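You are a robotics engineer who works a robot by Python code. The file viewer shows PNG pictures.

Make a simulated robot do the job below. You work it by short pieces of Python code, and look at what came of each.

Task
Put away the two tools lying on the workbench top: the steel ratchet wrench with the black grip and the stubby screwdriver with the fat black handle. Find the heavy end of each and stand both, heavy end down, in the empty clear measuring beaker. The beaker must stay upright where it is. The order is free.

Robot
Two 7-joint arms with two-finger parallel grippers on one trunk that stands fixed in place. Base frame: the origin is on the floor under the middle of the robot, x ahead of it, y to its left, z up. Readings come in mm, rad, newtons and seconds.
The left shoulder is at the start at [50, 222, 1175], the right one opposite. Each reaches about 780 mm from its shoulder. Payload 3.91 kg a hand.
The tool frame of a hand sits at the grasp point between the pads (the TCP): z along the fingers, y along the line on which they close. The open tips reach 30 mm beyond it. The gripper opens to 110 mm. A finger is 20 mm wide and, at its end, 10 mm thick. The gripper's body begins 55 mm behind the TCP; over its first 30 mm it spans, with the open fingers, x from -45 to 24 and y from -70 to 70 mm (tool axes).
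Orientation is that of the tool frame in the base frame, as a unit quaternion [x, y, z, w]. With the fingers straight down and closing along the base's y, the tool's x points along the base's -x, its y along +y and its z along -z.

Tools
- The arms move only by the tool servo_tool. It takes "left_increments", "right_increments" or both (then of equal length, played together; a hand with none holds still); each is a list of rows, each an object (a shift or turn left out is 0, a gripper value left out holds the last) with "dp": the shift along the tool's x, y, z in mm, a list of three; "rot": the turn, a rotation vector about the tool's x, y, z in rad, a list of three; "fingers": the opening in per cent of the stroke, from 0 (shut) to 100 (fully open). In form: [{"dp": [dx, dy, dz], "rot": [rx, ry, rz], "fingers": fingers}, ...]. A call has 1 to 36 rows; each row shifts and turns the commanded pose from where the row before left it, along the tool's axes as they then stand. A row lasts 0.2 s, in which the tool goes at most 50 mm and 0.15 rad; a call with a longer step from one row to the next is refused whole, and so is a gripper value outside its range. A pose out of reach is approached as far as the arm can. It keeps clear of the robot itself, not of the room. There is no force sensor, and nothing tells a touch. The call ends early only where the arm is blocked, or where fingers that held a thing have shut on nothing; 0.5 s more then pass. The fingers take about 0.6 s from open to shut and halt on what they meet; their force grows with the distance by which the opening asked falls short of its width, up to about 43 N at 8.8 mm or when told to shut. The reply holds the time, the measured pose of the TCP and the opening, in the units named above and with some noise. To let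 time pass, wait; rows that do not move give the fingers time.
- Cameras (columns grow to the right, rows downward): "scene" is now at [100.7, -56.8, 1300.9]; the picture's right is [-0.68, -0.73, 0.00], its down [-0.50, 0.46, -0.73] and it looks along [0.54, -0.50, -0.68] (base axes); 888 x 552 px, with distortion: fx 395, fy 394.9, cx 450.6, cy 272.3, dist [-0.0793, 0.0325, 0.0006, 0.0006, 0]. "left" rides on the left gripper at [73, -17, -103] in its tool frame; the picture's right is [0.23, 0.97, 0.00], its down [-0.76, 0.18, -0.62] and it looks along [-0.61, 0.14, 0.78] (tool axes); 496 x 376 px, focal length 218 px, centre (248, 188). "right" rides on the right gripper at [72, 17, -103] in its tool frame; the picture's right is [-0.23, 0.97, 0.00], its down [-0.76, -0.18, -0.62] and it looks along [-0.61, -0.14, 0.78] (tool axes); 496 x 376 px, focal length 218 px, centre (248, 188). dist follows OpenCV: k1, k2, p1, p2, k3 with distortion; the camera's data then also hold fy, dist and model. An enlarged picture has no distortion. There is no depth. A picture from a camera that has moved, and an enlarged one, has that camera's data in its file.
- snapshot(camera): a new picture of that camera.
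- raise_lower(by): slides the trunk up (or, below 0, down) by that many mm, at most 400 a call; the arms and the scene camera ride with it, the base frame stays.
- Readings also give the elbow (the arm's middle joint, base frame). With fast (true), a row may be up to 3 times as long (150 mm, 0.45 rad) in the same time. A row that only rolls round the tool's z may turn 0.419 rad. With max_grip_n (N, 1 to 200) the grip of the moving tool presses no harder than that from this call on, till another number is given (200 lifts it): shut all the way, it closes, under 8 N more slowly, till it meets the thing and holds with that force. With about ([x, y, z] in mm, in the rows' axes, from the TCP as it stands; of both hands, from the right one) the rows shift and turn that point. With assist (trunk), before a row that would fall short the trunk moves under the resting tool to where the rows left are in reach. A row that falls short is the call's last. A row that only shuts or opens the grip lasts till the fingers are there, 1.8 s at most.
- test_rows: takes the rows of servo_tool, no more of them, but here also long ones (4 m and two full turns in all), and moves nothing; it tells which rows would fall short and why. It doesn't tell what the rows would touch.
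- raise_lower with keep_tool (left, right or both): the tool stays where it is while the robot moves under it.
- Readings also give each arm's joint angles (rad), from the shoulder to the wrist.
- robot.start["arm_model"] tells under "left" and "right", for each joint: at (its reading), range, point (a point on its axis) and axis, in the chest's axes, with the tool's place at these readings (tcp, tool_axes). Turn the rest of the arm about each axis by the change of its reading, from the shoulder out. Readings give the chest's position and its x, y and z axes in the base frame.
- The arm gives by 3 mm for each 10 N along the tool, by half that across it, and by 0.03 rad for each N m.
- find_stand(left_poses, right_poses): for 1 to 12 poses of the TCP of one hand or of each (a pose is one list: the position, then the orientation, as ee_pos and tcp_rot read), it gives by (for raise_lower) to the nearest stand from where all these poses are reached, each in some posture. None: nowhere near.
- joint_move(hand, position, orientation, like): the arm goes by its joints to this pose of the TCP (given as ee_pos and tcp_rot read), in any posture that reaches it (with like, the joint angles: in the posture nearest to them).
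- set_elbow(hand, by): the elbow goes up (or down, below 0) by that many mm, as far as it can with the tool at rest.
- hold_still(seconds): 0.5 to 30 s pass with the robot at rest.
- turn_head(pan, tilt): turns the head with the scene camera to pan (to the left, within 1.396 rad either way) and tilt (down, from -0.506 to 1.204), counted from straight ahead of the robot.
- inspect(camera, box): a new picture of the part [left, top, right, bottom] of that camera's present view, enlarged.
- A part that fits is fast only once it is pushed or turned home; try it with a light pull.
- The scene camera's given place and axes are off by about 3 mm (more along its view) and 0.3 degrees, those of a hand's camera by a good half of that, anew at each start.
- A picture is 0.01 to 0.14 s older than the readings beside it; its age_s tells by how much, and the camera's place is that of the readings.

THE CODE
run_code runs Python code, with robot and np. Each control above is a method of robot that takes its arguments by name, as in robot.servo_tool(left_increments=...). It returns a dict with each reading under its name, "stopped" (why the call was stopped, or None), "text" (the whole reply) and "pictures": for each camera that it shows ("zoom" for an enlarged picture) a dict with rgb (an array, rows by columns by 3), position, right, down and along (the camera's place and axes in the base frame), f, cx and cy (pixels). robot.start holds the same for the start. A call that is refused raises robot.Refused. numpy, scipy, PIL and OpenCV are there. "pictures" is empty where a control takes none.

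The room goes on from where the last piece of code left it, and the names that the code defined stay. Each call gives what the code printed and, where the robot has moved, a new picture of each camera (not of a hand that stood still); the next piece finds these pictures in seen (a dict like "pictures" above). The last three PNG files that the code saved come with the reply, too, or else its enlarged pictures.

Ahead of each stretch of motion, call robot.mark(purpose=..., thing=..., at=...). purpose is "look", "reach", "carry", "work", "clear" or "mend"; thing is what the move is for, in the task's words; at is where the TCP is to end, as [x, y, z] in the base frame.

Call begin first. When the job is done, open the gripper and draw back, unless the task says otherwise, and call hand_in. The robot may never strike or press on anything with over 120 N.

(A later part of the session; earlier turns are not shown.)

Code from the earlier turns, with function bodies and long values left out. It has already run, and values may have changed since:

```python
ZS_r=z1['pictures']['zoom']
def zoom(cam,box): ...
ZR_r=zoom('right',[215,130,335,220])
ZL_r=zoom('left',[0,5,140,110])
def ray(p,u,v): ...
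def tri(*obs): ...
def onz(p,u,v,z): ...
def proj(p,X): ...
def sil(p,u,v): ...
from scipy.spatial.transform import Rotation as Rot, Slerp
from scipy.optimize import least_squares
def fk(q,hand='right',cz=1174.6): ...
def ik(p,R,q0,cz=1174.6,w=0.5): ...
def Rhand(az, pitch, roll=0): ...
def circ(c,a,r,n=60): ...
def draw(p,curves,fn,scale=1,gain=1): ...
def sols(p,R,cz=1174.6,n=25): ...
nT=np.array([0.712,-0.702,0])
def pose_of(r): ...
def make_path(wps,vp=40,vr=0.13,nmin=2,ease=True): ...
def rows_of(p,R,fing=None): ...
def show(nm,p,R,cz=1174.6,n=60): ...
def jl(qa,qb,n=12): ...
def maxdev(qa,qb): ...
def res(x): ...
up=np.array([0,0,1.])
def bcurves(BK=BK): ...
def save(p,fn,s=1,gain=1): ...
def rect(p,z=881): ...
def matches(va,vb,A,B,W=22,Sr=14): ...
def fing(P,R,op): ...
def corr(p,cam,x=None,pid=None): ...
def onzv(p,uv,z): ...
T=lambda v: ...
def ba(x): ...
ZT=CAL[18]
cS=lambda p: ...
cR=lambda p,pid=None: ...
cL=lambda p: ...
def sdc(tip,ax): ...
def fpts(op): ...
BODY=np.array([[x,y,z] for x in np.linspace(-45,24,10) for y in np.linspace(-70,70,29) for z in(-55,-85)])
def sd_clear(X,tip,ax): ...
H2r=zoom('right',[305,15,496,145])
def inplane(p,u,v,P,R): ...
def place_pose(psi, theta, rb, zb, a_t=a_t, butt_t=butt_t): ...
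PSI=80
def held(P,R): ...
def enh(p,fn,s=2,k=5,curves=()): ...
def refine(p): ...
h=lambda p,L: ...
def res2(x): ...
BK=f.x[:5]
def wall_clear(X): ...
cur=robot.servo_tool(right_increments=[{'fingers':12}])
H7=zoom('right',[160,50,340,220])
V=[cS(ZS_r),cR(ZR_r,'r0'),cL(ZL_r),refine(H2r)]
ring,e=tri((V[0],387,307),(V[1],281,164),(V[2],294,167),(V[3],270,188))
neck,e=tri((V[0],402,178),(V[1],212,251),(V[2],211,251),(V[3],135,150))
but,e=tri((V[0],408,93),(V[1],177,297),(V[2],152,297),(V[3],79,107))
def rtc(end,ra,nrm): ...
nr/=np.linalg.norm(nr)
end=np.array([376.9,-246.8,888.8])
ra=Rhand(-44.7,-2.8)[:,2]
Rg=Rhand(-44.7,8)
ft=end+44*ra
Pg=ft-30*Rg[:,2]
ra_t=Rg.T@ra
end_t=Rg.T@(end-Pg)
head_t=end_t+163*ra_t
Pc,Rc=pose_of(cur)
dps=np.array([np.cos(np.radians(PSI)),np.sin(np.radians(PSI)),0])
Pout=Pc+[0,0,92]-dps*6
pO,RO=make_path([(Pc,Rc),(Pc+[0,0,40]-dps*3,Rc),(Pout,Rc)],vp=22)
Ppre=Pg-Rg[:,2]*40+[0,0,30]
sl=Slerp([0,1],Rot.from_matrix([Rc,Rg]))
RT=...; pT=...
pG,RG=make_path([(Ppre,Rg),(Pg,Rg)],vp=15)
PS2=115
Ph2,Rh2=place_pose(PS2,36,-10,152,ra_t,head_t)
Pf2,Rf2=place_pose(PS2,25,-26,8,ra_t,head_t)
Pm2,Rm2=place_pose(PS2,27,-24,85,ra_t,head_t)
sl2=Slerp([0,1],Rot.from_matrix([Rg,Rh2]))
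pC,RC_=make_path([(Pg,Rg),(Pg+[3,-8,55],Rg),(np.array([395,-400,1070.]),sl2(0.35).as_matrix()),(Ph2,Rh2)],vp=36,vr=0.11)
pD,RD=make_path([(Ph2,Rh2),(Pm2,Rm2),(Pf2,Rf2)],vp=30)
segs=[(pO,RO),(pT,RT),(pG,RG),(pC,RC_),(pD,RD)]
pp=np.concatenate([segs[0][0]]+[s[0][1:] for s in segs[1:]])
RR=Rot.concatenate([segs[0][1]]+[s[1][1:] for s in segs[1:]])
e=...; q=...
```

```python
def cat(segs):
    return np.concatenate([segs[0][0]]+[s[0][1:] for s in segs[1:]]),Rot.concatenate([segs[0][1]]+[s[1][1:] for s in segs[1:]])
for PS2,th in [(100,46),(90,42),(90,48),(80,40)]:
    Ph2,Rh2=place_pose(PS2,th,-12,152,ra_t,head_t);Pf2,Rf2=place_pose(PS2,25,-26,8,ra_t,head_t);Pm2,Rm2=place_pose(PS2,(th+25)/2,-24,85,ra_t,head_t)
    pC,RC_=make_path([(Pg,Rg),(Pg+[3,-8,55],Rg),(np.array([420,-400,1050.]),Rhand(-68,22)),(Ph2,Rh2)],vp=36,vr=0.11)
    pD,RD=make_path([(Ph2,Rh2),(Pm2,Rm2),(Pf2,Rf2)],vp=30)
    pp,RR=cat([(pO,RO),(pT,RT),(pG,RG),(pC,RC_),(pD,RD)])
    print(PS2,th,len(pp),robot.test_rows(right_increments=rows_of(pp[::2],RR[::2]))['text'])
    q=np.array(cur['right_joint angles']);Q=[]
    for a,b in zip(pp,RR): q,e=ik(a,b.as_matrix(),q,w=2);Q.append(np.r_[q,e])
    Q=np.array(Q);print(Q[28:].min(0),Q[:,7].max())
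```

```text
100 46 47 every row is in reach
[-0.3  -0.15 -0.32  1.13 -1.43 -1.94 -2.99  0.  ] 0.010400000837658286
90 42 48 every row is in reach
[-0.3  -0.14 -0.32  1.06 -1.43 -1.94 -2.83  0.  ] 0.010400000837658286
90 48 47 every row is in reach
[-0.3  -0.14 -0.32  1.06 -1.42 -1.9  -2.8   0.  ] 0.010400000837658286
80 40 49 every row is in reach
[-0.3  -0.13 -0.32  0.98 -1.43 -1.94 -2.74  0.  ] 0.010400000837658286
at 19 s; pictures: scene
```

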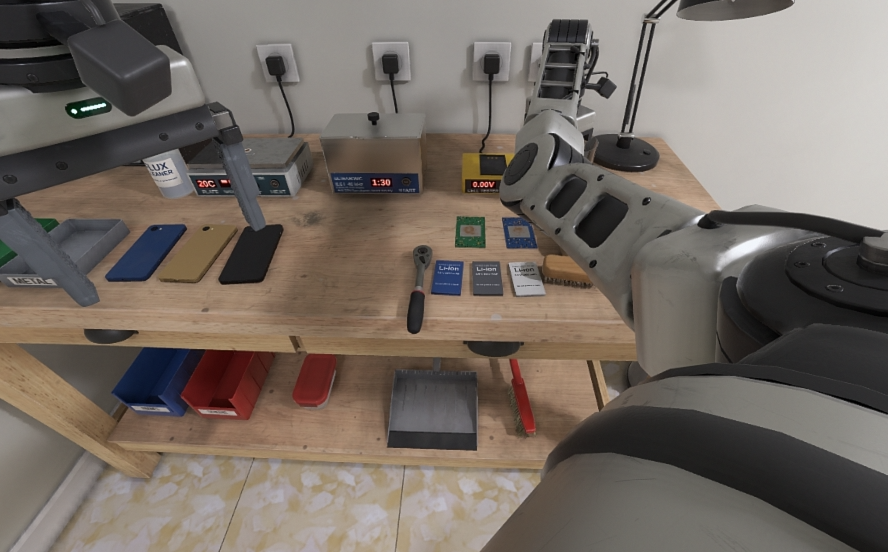

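```python
robot.mark(purpose='clear',thing='stubby screwdriver',at=[float(x) for x in Pout])
cur=robot.servo_tool(right_increments=rows_of(pO,RO));print(cur['right_ee_pos'],cur['stopped'])
assert cur['stopped'] is None
H8=zoom('right',[140,0,370,175])
robot.mark(purpose='reach',thing='steel ratchet wrench',at=[float(x) for x in Pg])
cur=robot.servo_tool(right_increments=rows_of(pT,RT,{4:38}));print(cur['text'])
Pc,Rc=pose_of(cur);print(Pc-Ppre)
S8=zoom('scene',[525,125,615,215]);H9=zoom('right',[160,50,350,230])
draw(cR(H8),bcurves(BK),'a.png',2);draw(cS(S8),bcurves(BK),'b.png');draw(cR(H9),rtc(end,ra,nr),'c.png',2,1.2)
```

```text
[441.4, -629.2, 1069.6] None
clock: 24.3
left_ee_pos: [399.9, -59.2, 1142.7]
left_tcp_rot: [-0.001, 1.0, 0.0, 0.0]
left_opening: 110.0
left_joint angles: [2.087, 0.047, -1.688, 1.391, -1.049, 1.581, -1.822]
left_elbow: [309.7, 214.6, 1321.9]
right_ee_pos: [366.0, -248.1, 944.8]
right_tcp_rot: [0.702, -0.301, 0.596, 0.247]
right_opening: 41.5
right_joint angles: [-0.218, 0.145, -0.524, 2.234, -1.309, -1.435, -1.997]
right_elbow: [3.6, -253.6, 881.8]
right hand out of reach, approached as far as the arm can: row 16 (row 16: the arm would meet the robot's body; short by 9.0 mm and 0.017 rad)
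right joints allow a turn about the tool's z of: [0.0, -1.047]
trunk travel left (down, up): [-417.0, 65.0]
chest position: [0.1, 1.0, 1175.1]
chest axes: [[1.0, 0.0, 0.0], [0.0, 1.0, 0.0], [0.0, 0.0, 1.0]]
head pan, tilt: [-0.752, 0.745]
[  7.13 -19.15  11.86]
at 24 s; pictures: scene, right, a.png, b.png, c.png
```

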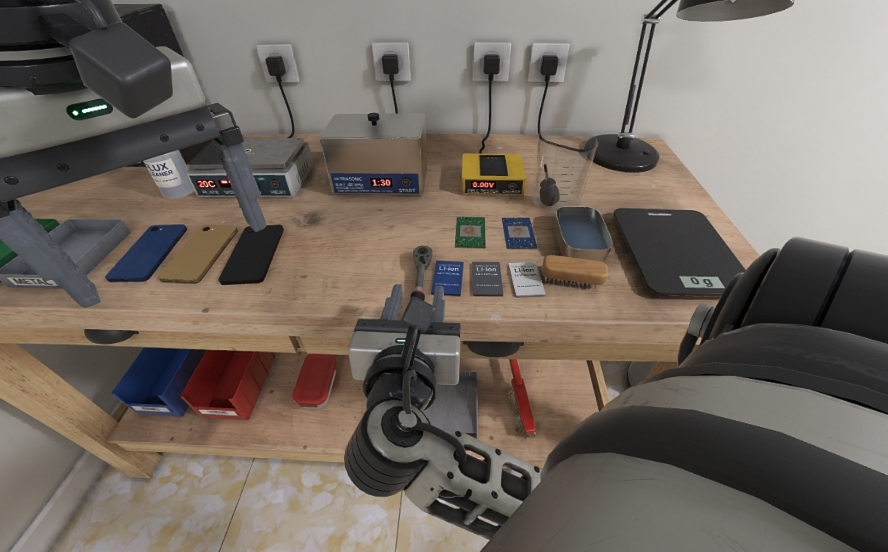

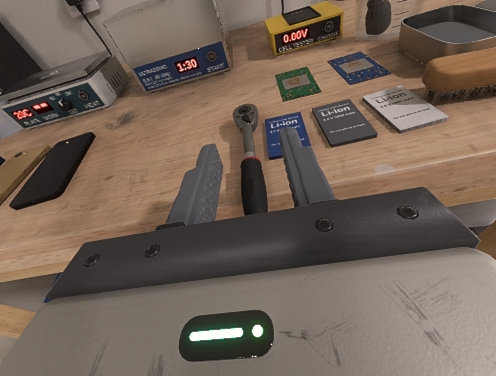

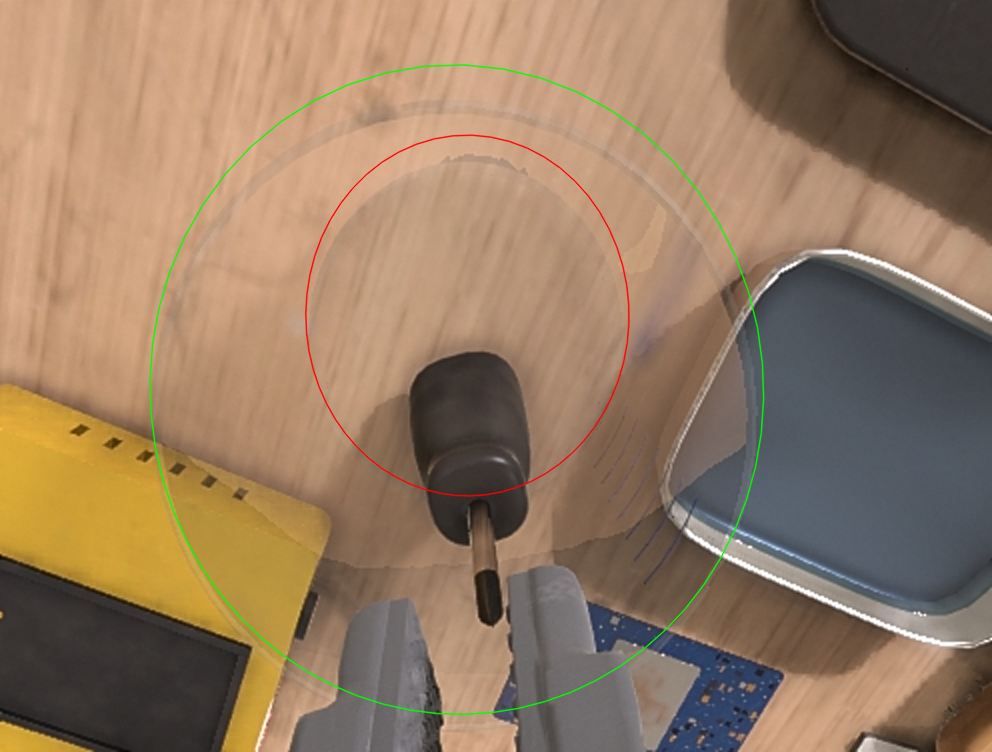

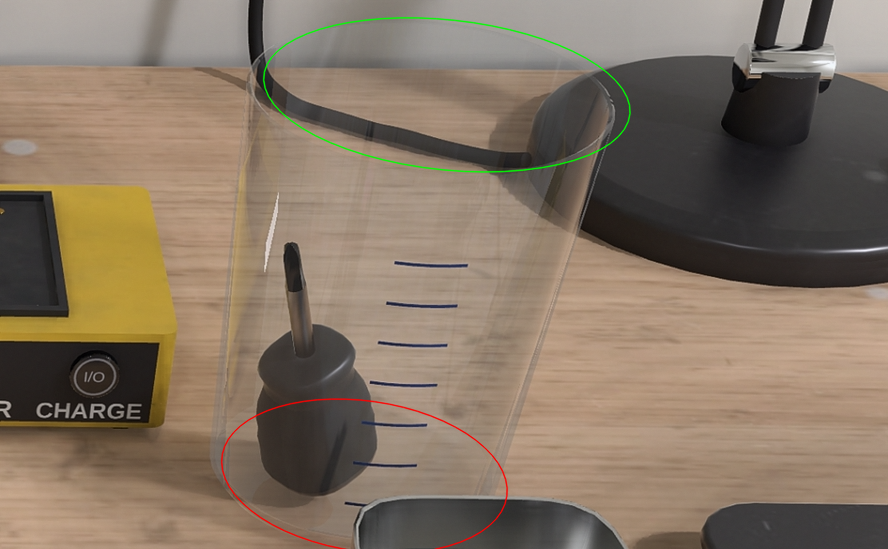

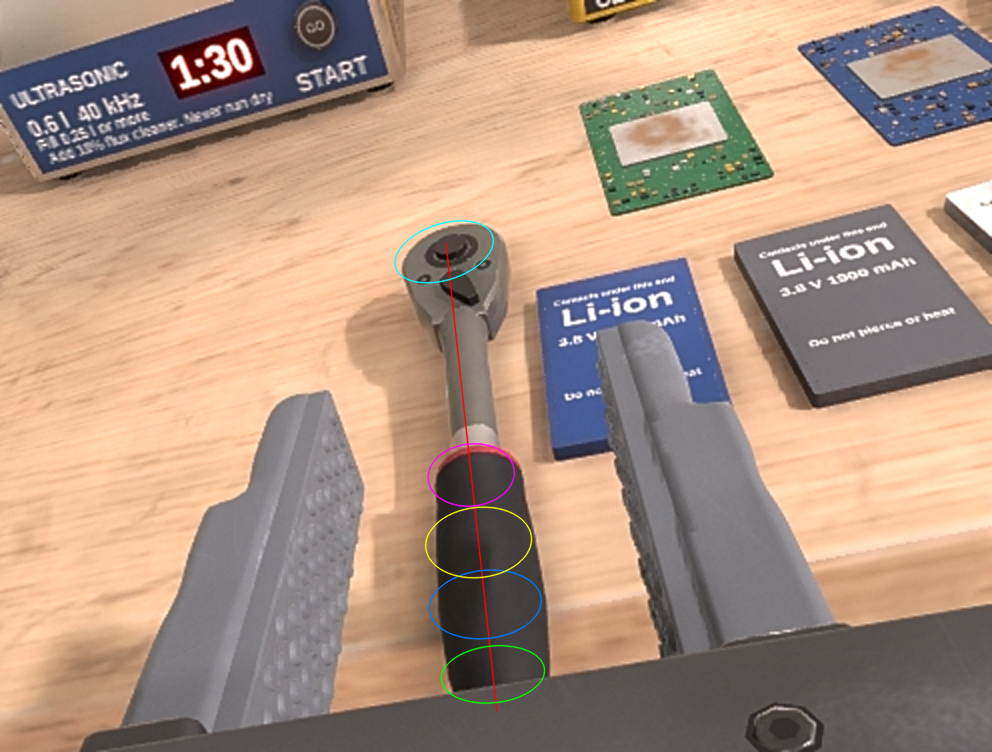

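```python
H8c=refine(H8);S8c=cS(S8);H9c=refine(H9)
rimB=[(S8c,615,113),(S8c,247,85),(S8c,560,166),(S8c,596,78),(S8c,268,50)]+h(H8c,[(460,100),(290,157),(170,320),(200,605),(757,400),(670,205),(470,732)])
f=least_squares(lambda x:[np.linalg.norm(onz(p,u,v,ZT+BK[4])[:2]-x)-BK[3] for p,u,v in rimB],BK[:2]);print(f.x,f.x-BK[:2],f.fun)
BK0=BK.copy();BK=BK.copy();BK[:2]=f.x;C=np.array([BK[0],BK[1],ZT])
st,e=tri((S8c,291,243),(H8c,491/2,624/2));sr,e2=tri((S8c,303,351),(H8c,480/2,510/2))
sa=(sr-st)/np.linalg.norm(sr-st);print(st,e,sr,e2,np.linalg.norm(sr-st),'tip r',np.linalg.norm(st[:2]-C[:2]),'tilt',np.degrees(np.arccos(-sa[2])),'butt',st+95*sa-C)
draw(H8c,bcurves(BK)+sdc(st,sa),'a.png',2);draw(S8c,bcurves(BK)+sdc(st,sa),'b.png')
for u,v,z in [(476,478,892),(492,605,890),(450,247,904.4)]:
    print(Rg.T@(onz(cR(H9),u/2,v/2,z)-Pg),Rg.T@(onz(H9c,u/2,v/2,z)-Pg))
Pg2=Pg+Rg[:,1]*1.0
pG,RG=make_path([(Pc,Rc),(Pg2-Rg[:,2]*8+[0,0,18],Rg),(Pg2,Rg)],vp=12)
print(robot.test_rows(right_increments=rows_of(pG,RG))['text'])
```

```text
few 1
221 offset [-3.28  0.26] [0.59 0.76]
[-1.82  0.5  -0.61  0.1  -0.01  0.09] 0.17634109574638046
[ 437.2  -648.54] [1.96 4.4 ] [ 0.02  0.46  1.69 -0.03 -0.43  0.8  -0.05 -0.18  2.27  0.17 -0.21 -0.41]
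[ 447.27 -606.02  973.93] [0.18 0.18] [ 444.74 -619.78  933.88] [0.51 0.51] 42.428831303697834 tip r 43.698517056064276 tilt 19.257426805570226 butt [ 4.39 11.71  4.06]
[ 1.25  1.26 47.45] [ 1.32 -0.58 47.96]
[-5.85  1.55 11.3 ] [-5.82 -0.33 11.53]
[ 25.11   2.56 128.17] [ 25.3    0.83 129.52]
every row is in reach
at 24 s; pictures: scene, a.png, b.png
```

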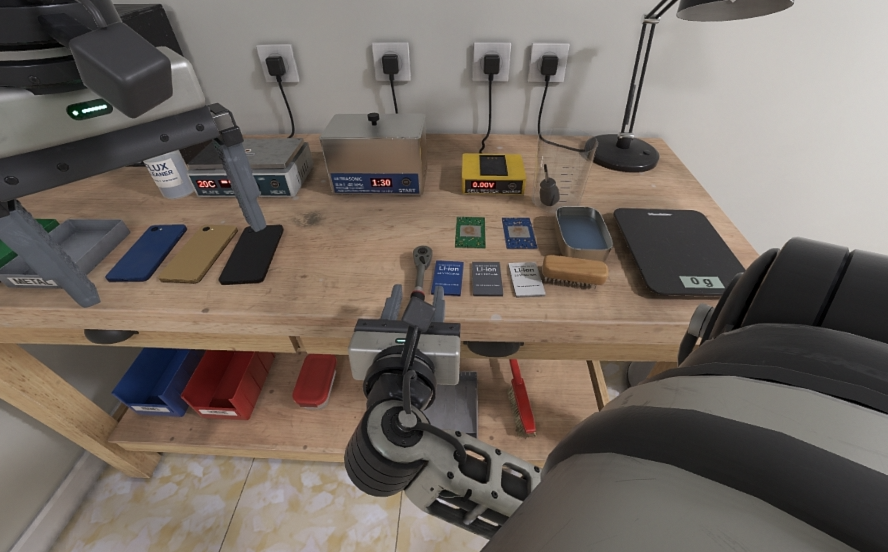

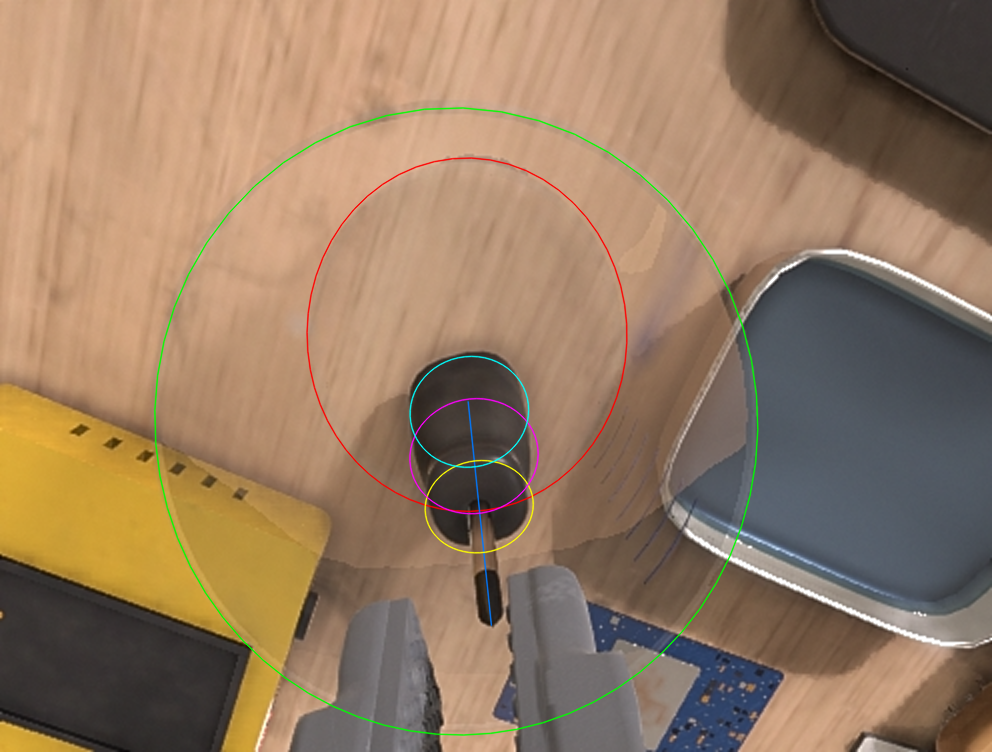

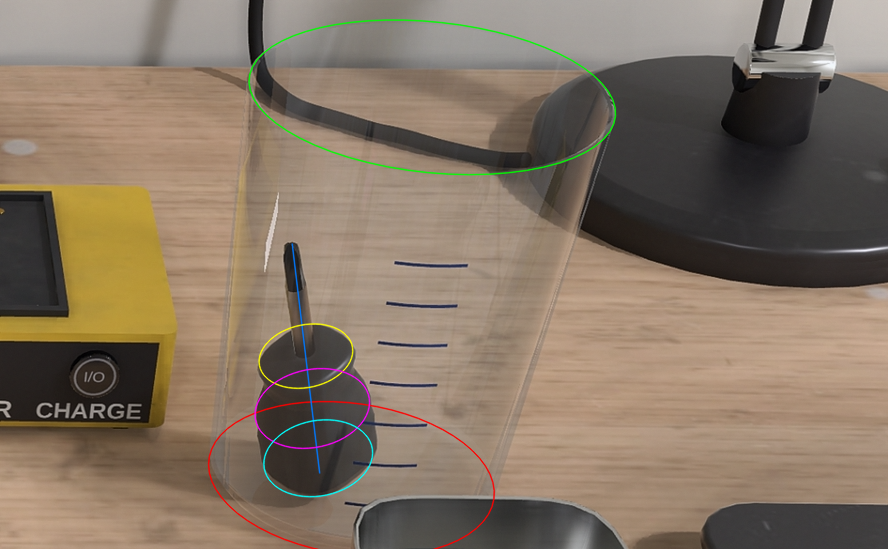

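```python
robot.mark(purpose='reach',thing='steel ratchet wrench',at=[float(x) for x in Pg2])
cur=robot.servo_tool(right_increments=rows_of(pG,RG));print(cur['text'])
Pc,Rc=pose_of(cur);print(Rg.T@(Pc-Pg2),np.degrees(Rot.from_matrix(Rg.T@Rc).as_rotvec()))
H10=zoom('right',[150,30,350,230]);draw(cR(H10),rtc(end,ra,nr),'a.png',2,1.2)
```

```text
clock: 25.7
left_ee_pos: [399.9, -59.1, 1142.7]
left_tcp_rot: [-0.001, 1.0, 0.0, 0.0]
left_opening: 110.0
left_joint angles: [2.087, 0.047, -1.688, 1.391, -1.049, 1.581, -1.822]
left_elbow: [310.9, 215.9, 1321.6]
right_ee_pos: [386.9, -257.9, 897.1]
right_tcp_rot: [0.698, -0.286, 0.607, 0.249]
right_opening: 41.5
right_joint angles: [-0.208, 0.192, -0.49, 2.054, -1.306, -1.353, -1.82]
right_elbow: [7.5, -269.1, 883.1]
right joints allow a turn about the tool's z of: [1.222, -1.222]
trunk travel left (down, up): [-417.0, 65.0]
chest position: [0.1, 1.0, 1175.1]
chest axes: [[1.0, 0.0, 0.0], [0.0, 1.0, 0.0], [0.0, 0.0, 1.0]]
head pan, tilt: [-0.752, 0.745]
[-0.17 -0.14  0.71] [ 0.11  0.03 -0.04]
at 26 s; pictures: scene, right, a.png
```

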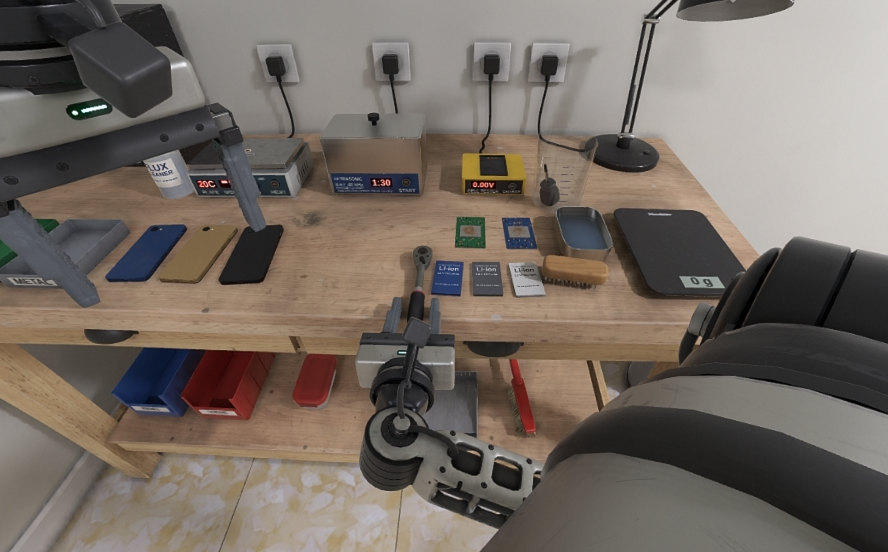

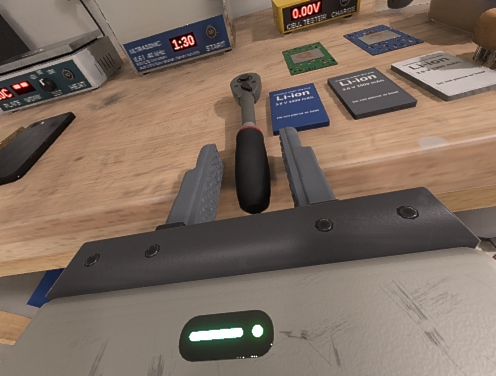

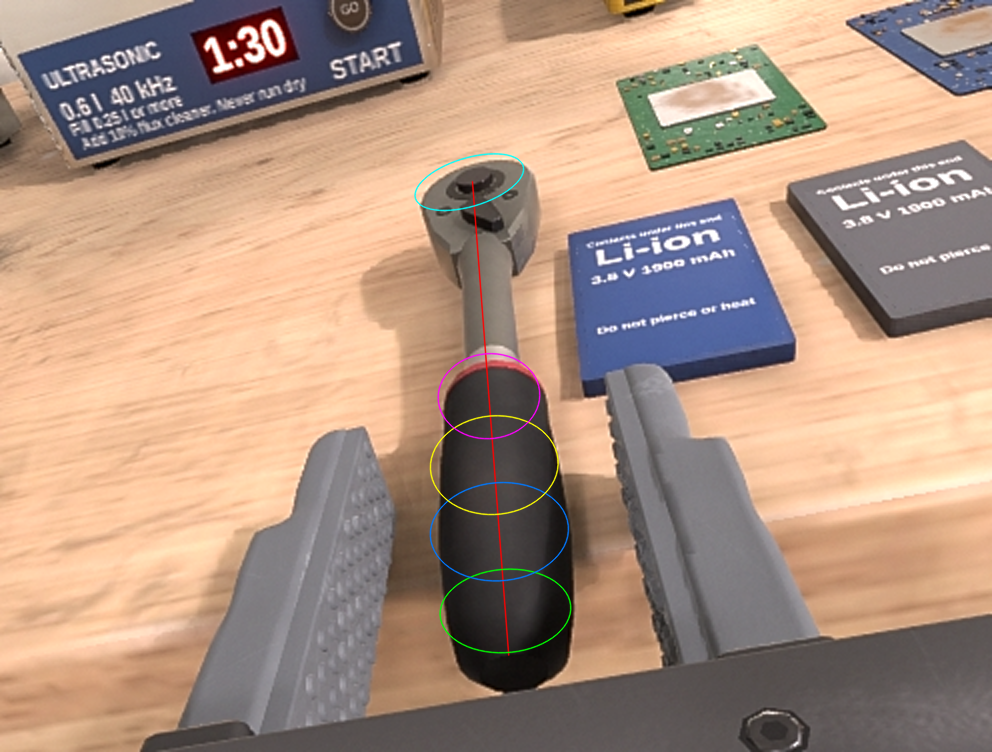

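```python
cur=robot.servo_tool(right_increments=[{'fingers':0}]);print(cur['right_opening'],cur['stopped'])
H11=zoom('right',[150,30,350,230])
assert 15<cur['right_opening']<28
Pl=Pg2+[12,-22,55]
p,R=make_path([(Pg2,Rg),(Pg2+[1,-2,18],Rg),(Pl,Rg)],vp=16);rows=rows_of(p,R)
t=robot.test_rows(right_increments=rows)['text'];print(t);assert 'every row' in t
robot.mark(purpose='carry',thing='steel ratchet wrench',at=[430.,-622.,1025.])
cur=robot.servo_tool(right_increments=rows);print(cur['text'])
Pc,Rc=pose_of(cur)
H12=zoom('right',[150,30,350,230]);L12=zoom('left',[0,0,150,130])
def heldr(P,R): return rtc(P+R@end_t,R@ra_t,R@np.array([ra_t[2],0,-ra_t[0]]))
save(H11,'a.png',2,1.2);draw(cR(H12),heldr(Pc,Rc),'b.png',2,1.2);draw(cL(L12),heldr(Pc,Rc),'c.png',2,1.2)
```

```text
19.7 None
every row is in reach
clock: 27.8
left_ee_pos: [400.0, -59.2, 1142.7]
left_tcp_rot: [-0.001, 1.0, 0.0, 0.0]
left_opening: 110.0
left_joint angles: [2.087, 0.047, -1.688, 1.391, -1.049, 1.581, -1.822]
left_elbow: [310.9, 215.9, 1321.6]
right_ee_pos: [401.0, -280.6, 952.0]
right_tcp_rot: [0.698, -0.286, 0.607, 0.25]
right_opening: 19.7
right_joint angles: [-0.143, 0.206, -0.412, 2.201, -1.18, -1.363, -2.03]
right_elbow: [25.2, -276.7, 877.9]
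right joints allow a turn about the tool's z of: [1.396, -1.396]
trunk travel left (down, up): [-417.0, 65.0]
chest position: [0.2, 0.9, 1175.1]
chest axes: [[1.0, 0.0, -0.0001], [0.0, 1.0, 0.0001], [0.0001, -0.0001, 1.0]]
head pan, tilt: [-0.752, 0.745]
at 28 s; pictures: scene, right, a.png, b.png, c.png
```

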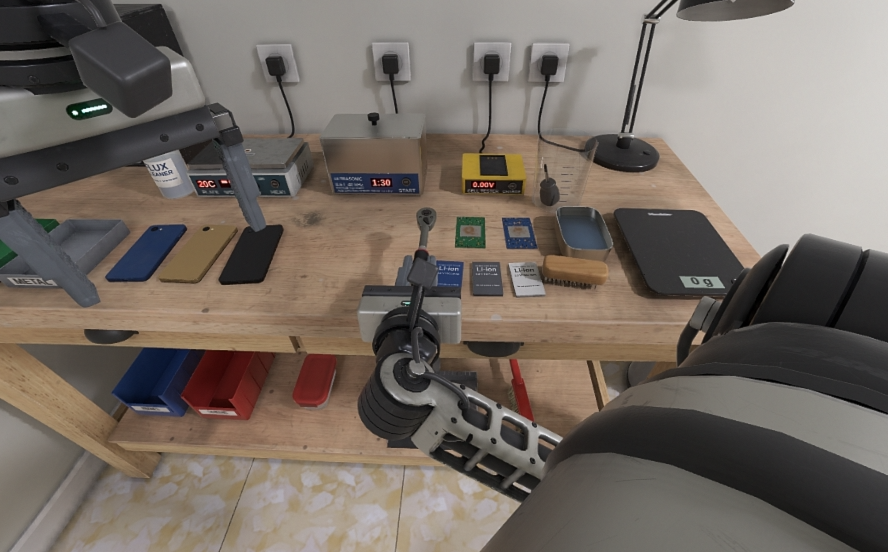

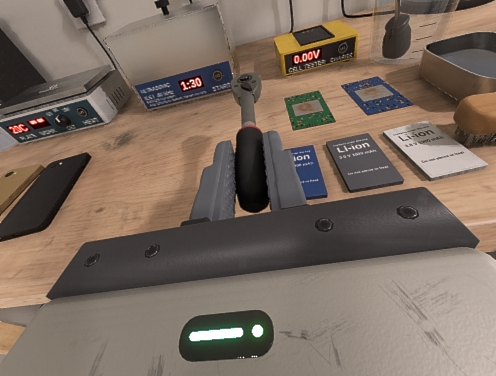

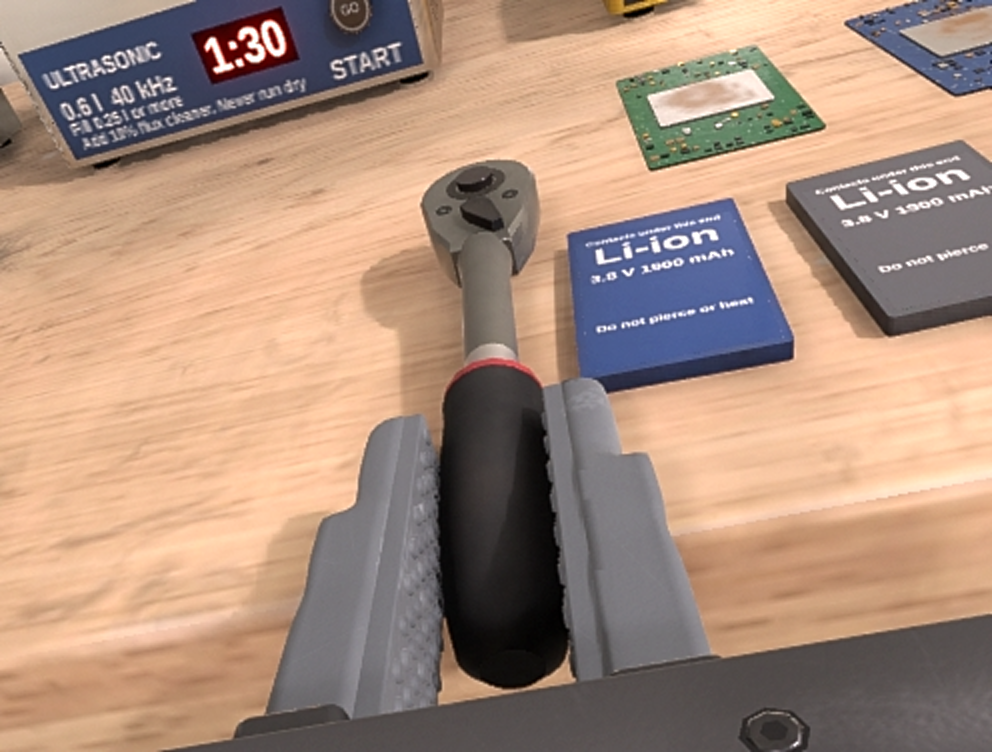

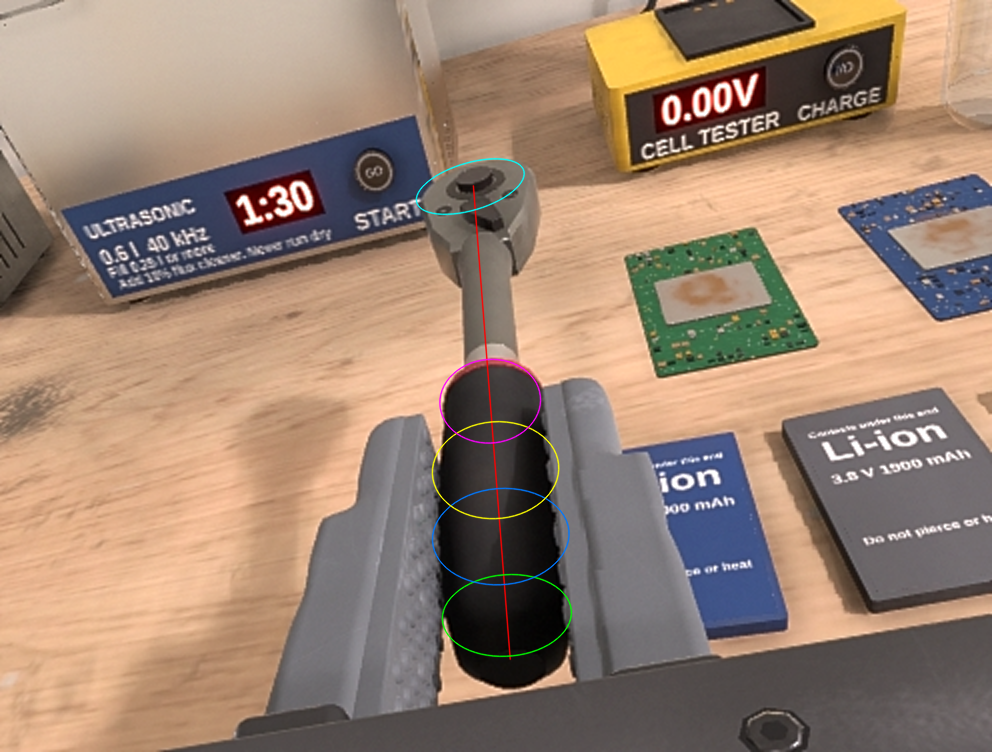

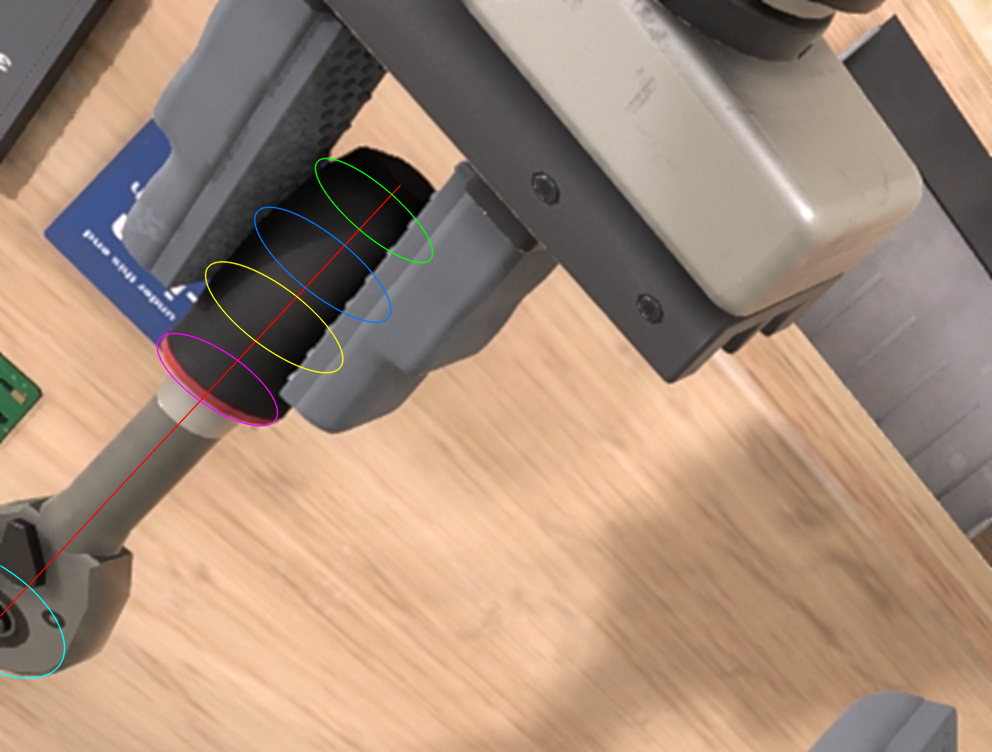

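```python
n_t=np.array([ra_t[2],0,-ra_t[0]]);y_t=np.array([0,1.,0])
pts=[]
for a in np.linspace(-np.pi/2,np.pi/2,13):
    for n_ in (-8,0,6.5): pts.append((148.5+14.5*np.cos(a),14.5*np.sin(a),n_))
for s,w in [(140,14.5),(130,12),(121,9)]:
    for n_ in (-8,6.5):
        for y in (-w,0,w): pts.append((s,y,n_))
for s in (145,153):
    for y in (-4,0,4): pts+= [(s,y,-17),(s,y,9)]
for s in np.arange(0,121,4):
    r_=11.3 if s<=52 else (10 if s<=64 else 6.5)
    for a in np.linspace(0,2*np.pi,12,endpoint=False): pts.append((s,r_*np.cos(a),r_*np.sin(a)))
RP=end_t+np.array(pts)@np.stack([ra_t,y_t,n_t])+[0,0.7,0]
def wall_d(X):
    hh=X[:,2]-ZT;r_=np.linalg.norm(X[:,:2]-C[:2],axis=1)
    ins=41.5+6*hh/129.5-r_
    d=np.where(hh<130,np.where(r_>56,r_-53,ins),np.hypot(hh-130,np.maximum(0,np.abs(r_-50)-2.5)))
    return d.min()
def sd_d(X):
    s=(X-st)@sa;rad=np.linalg.norm(X-st-np.outer(s,sa),axis=1)
    d=lambda a,b,r:np.hypot(np.maximum(0,np.maximum(a-s,s-b)),np.maximum(0,rad-r))
    return min(d(0,41,3.2).min(),d(40,55,15).min(),d(55,90,18).min())
def rpose(psi,th,xy,zb):
    P,R=place_pose(psi,th,0,zb,ra_t,head_t);return P+[xy[0],xy[1],0],R
out=[]
for psi in (85,95,102):
  for th in (20,22,24):
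    best=[]
    for x in range(-16,25,2):
      for y in range(-36,-16):
        P,R=rpose(psi,th,(x,y),7.5);X=P+RP@R.T
        c=(wall_d(X),sd_d(X),wall_d(P+fpts(30)@R.T));best.append((min(c),x,y,np.round(c,1)))
    print(psi,th,max(best,key=lambda b:b[0]))
```

```text
85 20 (np.float64(5.647455723449614), -2, -30, array([ 5.8,  5.6, 12.9]))
85 22 (np.float64(5.257748385483644), -4, -30, array([5.3, 5.3, 9.2]))
85 24 (np.float64(4.975588658851052), -2, -31, array([5. , 5.4, 6.4]))
95 20 (np.float64(5.095981377515997), 2, -30, array([ 5.5,  5.1, 12.9]))
95 22 (np.float64(4.762923516491064), -4, -29, array([4.8, 4.8, 6.4]))
95 24 (np.float64(4.826761235314763), 2, -31, array([4.8, 4.9, 6.4]))
102 20 (np.float64(5.050375790271392), 6, -30, array([ 5.1,  5.1, 13.3]))
102 22 (np.float64(4.7068690555110635), 2, -30, array([4.7, 4.8, 7.6]))
102 24 (np.float64(4.346299952564628), 6, -31, array([4.3, 4.8, 6.8]))
at 28 s; pictures: none, as the robot has not moved
```

```python
Ph2,Rh2=rpose(90,42,(0,-12),156);Pm2,Rm2=rpose(90,29,(0,-27),88);Pf2,Rf2=rpose(90,23,(0,-30),6.5)
pC,RC_=make_path([(Pl,Rg),(np.array([422,-405,1055.]),Rhand(-68,22)),(Ph2,Rh2)],vp=34,vr=0.10)
pD,RD=make_path([(Ph2,Rh2),(Pm2,Rm2),(Pf2,Rf2)],vp=15,vr=0.05)
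for a,b in zip(*cat([(pC,RC_),(pD,RD)])):
    X=a+b.apply(RP);print(a.round(0),(a+b.apply(head_t)).round(0),round(wall_d(X),1),round(sd_d(X),1),round(wall_d(a+b.apply(fpts(20))),1))
t=robot.test_rows(right_increments=rows_of(pC,RC_)+rows_of(pD,RD))['text'];print(t);assert 'every row' in t
robot.mark(purpose='carry',thing='steel ratchet wrench',at=[float(x) for x in Pf2])
cur=robot.servo_tool(right_increments=rows_of(pC,RC_));print(cur['text'])
Pc,Rc=pose_of(cur);print(Pc-Ph2,np.degrees(Rot.from_matrix(Rh2.T@Rc).as_rotvec()))
H13=zoom('right',[140,0,370,175]);draw(cR(H13),bcurves(BK)+sdc(st,sa)+heldr(Pc,Rc),'a.png',2);enh(H13,'b.png',k=4)
```

```text
[ 398. -280.  952.] [ 504. -384.  952.] 212.2 219.4 281.3
[ 401. -290.  962.] [ 503. -398.  958.] 198.7 205.4 270.3
[ 405. -311.  980.] [ 500. -426.  971.] 172.0 178.4 248.5
[ 411. -341. 1005.] [ 494. -463.  989.] 134.8 142.0 218.5
[ 417. -369. 1029.] [ 486. -498. 1004.] 100.5 110.1 191.4
[ 421. -397. 1049.] [ 478. -530. 1016.] 69.8 84.3 167.8
[ 424. -423. 1067.] [ 471. -557. 1023.] 43.6 65.3 148.0
[ 427. -449. 1085.] [ 464. -581. 1029.] 22.4 54.9 132.3
[ 430. -474. 1101.] [ 459. -602. 1032.] 14.6 50.5 120.4
[ 433. -498. 1116.] [ 454. -621. 1034.] 14.5 49.9 112.3
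[ 435. -522. 1129.] [ 449. -636. 1036.] 22.3 53.5 108.9
[ 436. -544. 1141.] [ 444. -649. 1036.] 33.3 59.0 109.3
[ 437. -560. 1149.] [ 440. -657. 1036.] 40.7 63.6 111.5
[ 437. -567. 1152.] [ 437. -661. 1036.] 43.0 66.0 113.0
[ 437. -572. 1148.] [ 437. -663. 1031.] 37.7 63.0 108.6
[ 437. -581. 1141.] [ 437. -667. 1020.] 27.6 57.5 100.0
[ 437. -592. 1129.] [ 437. -672. 1004.] 19.1 51.2 87.9
[ 437. -602. 1117.] [ 437. -674.  988.] 15.4 45.8 75.6
[ 437. -609. 1105.] [ 437. -675.  972.] 13.3 38.3 62.8
[ 437. -615. 1091.] [ 437. -676.  956.] 11.7 28.3 49.6
[ 437. -620. 1076.] [ 437. -678.  940.] 9.2 21.9 36.2
[ 437. -624. 1061.] [ 437. -679.  923.] 6.8 16.3 23.5
[ 437. -627. 1044.] [ 437. -680.  906.] 5.3 11.5 15.9
[ 437. -628. 1032.] [ 437. -679.  893.] 5.4 6.9 14.1
[ 437. -628. 1026.] [ 437. -679.  887.] 5.9 4.1 10.6
every row is in reach
clock: 31.0
left_ee_pos: [400.0, -59.2, 1142.6]
left_tcp_rot: [-0.001, 1.0, 0.0, 0.0]
left_opening: 110.0
left_joint angles: [2.087, 0.047, -1.686, 1.389, -1.047, 1.583, -1.824]
left_elbow: [309.6, 215.7, 1320.0]
right_ee_pos: [437.0, -566.4, 1153.4]
right_tcp_rot: [-0.68, 0.682, -0.19, -0.191]
right_opening: 19.7
right_joint angles: [1.29, 0.208, 0.614, 1.361, -1.112, -1.906, -2.81]
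right_elbow: [331.7, -292.2, 1110.8]
right joints allow a turn about the tool's z of: [5.76, -0.175]
trunk travel left (down, up): [-417.0, 65.0]
chest position: [0.2, 0.8, 1174.3]
chest axes: [[1.0, 0.0, -0.0001], [0.0, 1.0, 0.0002], [0.0001, -0.0002, 1.0]]
head pan, tilt: [-0.752, 0.745]
[-0.2   0.71  1.69] [-0.12  0.06  0.13]
at 31 s; pictures: scene, right, a.png, b.png
```

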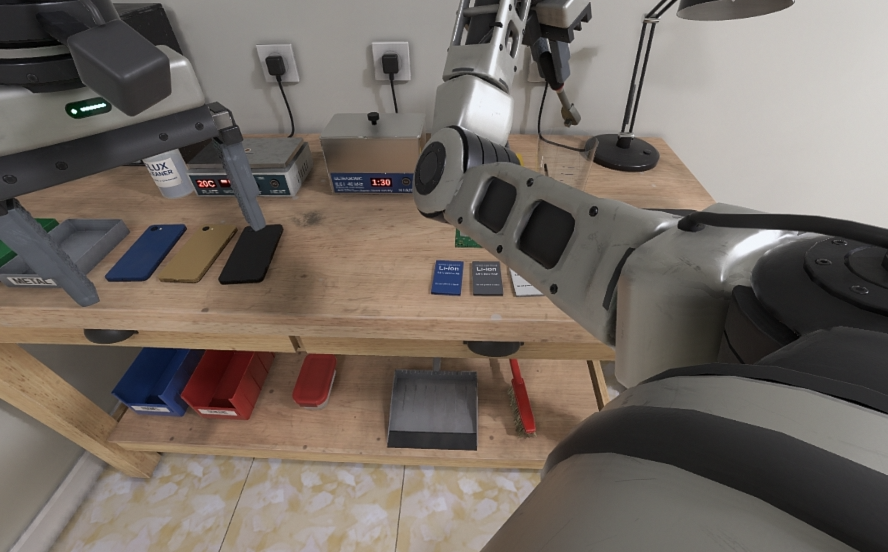

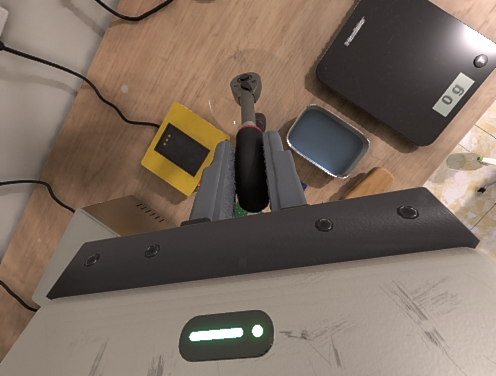

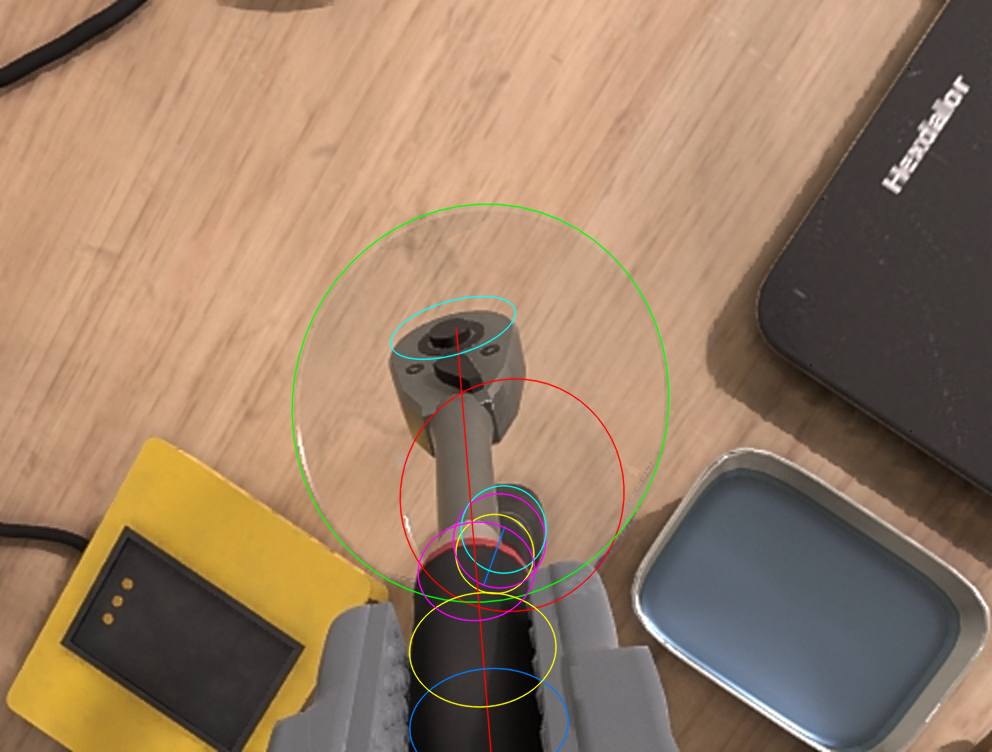

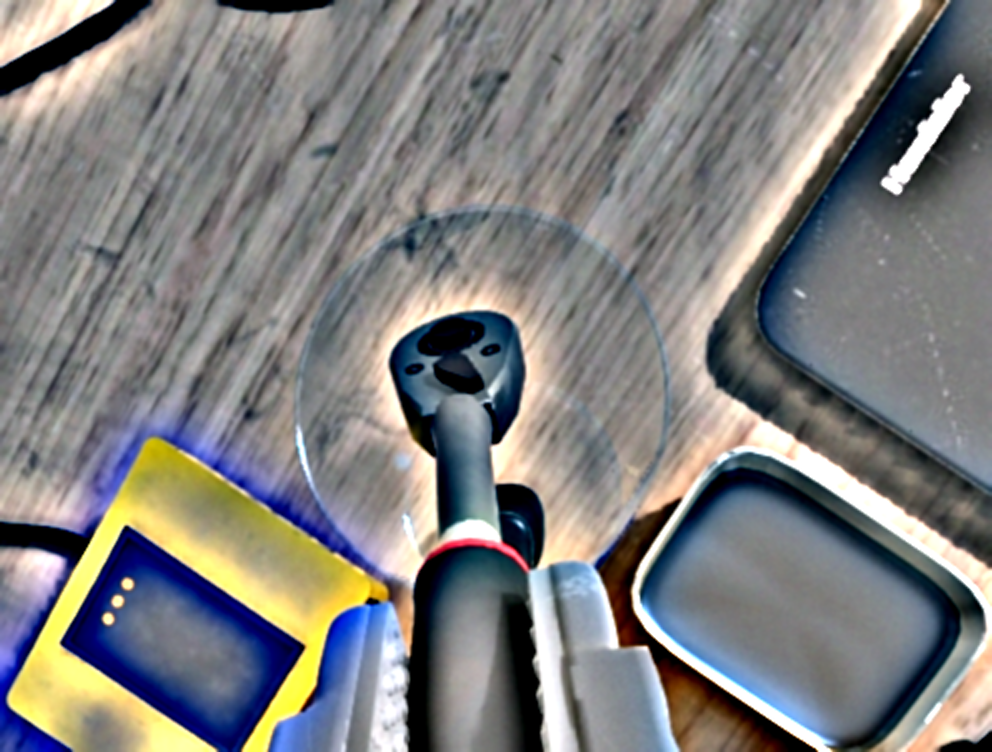

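```python
S13=zoom('scene',[510,50,630,180]);save(S13,'a.png')
draw(cS(S13),bcurves(BK)+[Pc+RP[:69]@Rc.T]+heldr(Pc,Rc)[:5],'b.png')
print(Rc.T@(tri((cR(H13),449/2,329/2),(cR(H13),449/2,329/2))[0]-Pc) if False else inplane(cR(H13),449/2,329/2,Pc,Rc), end_t+149*ra_t+8.3*n_t)
```

```text
[ 24.97   0.   121.42] [ 25.6   0.  131.9]
at 31 s; pictures: a.png, b.png
```

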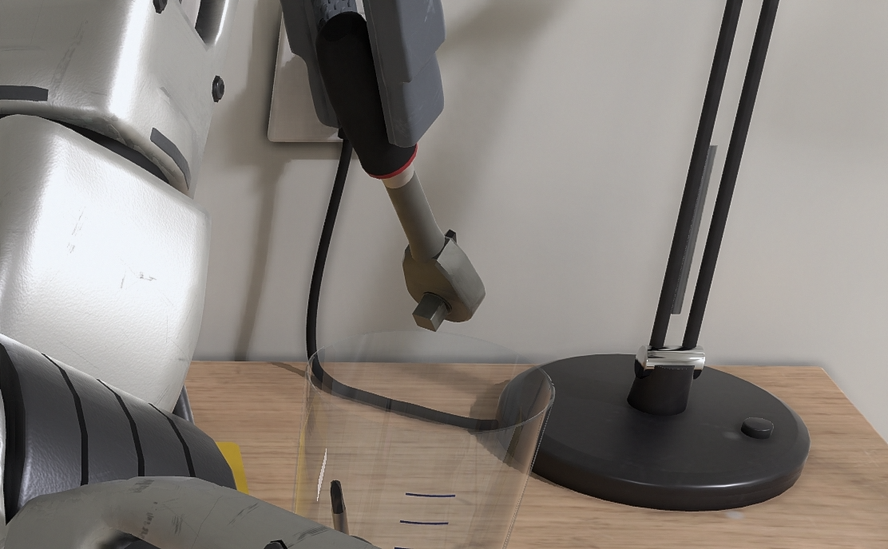

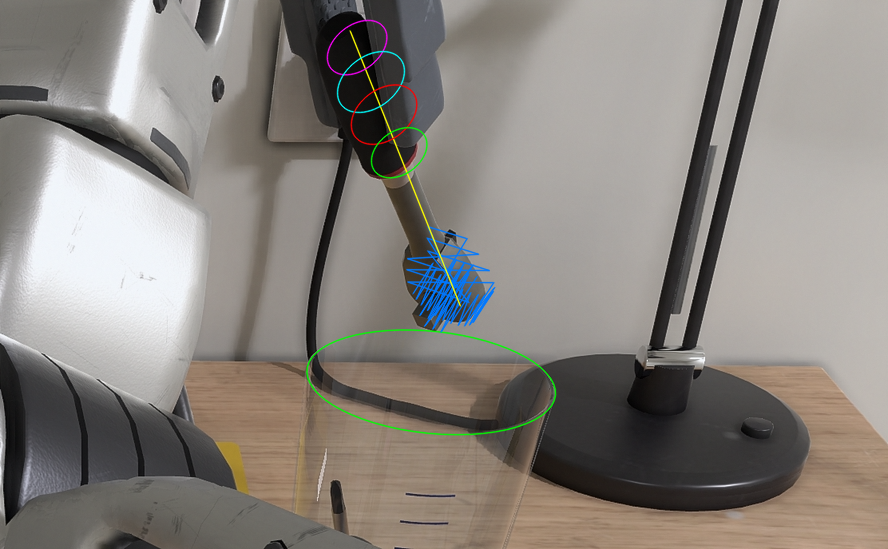

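```python
Pf2,Rf2=rpose(90,23,(0,-31),7.0)
pD,RD=make_path([(Ph2,Rh2),(Pm2,Rm2),(Pf2,Rf2)],vp=13,vr=0.05)
robot.mark(purpose='carry',thing='steel ratchet wrench',at=[float(x) for x in Pf2])
cur=robot.servo_tool(right_increments=rows_of(pD,RD));print(cur['text'])
Pc,Rc=pose_of(cur);print(Pc-Pf2,np.degrees(Rot.from_matrix(Rf2.T@Rc).as_rotvec()))
X=Pc+RP@Rc.T;print('lowest',X[:,2].min()-ZT,wall_d(X),sd_d(X),wall_d(Pc+fpts(30)@Rc.T))
H14=zoom('right',[140,0,370,175]);draw(cR(H14),bcurves(BK)+sdc(st,sa)+heldr(Pc,Rc),'a.png',2);enh(H14,'b.png',k=3)
```

```text
clock: 33.7
left_ee_pos: [400.0, -59.3, 1142.7]
left_tcp_rot: [-0.001, 1.0, 0.0, 0.0]
left_opening: 110.0
left_joint angles: [2.087, 0.047, -1.686, 1.389, -1.049, 1.583, -1.824]
left_elbow: [309.6, 215.7, 1320.0]
right_ee_pos: [439.2, -628.3, 1028.5]
right_tcp_rot: [-0.701, 0.705, -0.078, -0.075]
right_opening: 19.7
right_joint angles: [1.26, 0.407, 0.894, 0.986, -0.918, -1.806, -2.716]
right_elbow: [306.6, -352.4, 1105.4]
right joints allow a turn about the tool's z of: [5.76, -0.349]
trunk travel left (down, up): [-417.0, 65.0]
chest position: [0.2, 0.8, 1174.3]
chest axes: [[1.0, 0.0, -0.0001], [0.0, 1.0, 0.0002], [0.0001, -0.0002, 1.0]]
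head pan, tilt: [-0.752, 0.745]
[2.   0.51 1.67] [0.21 0.22 0.35]
lowest 5.708051267859787 4.76694383121832 5.730207414761715 8.292193995692836
at 34 s; pictures: scene, right, a.png, b.png
```

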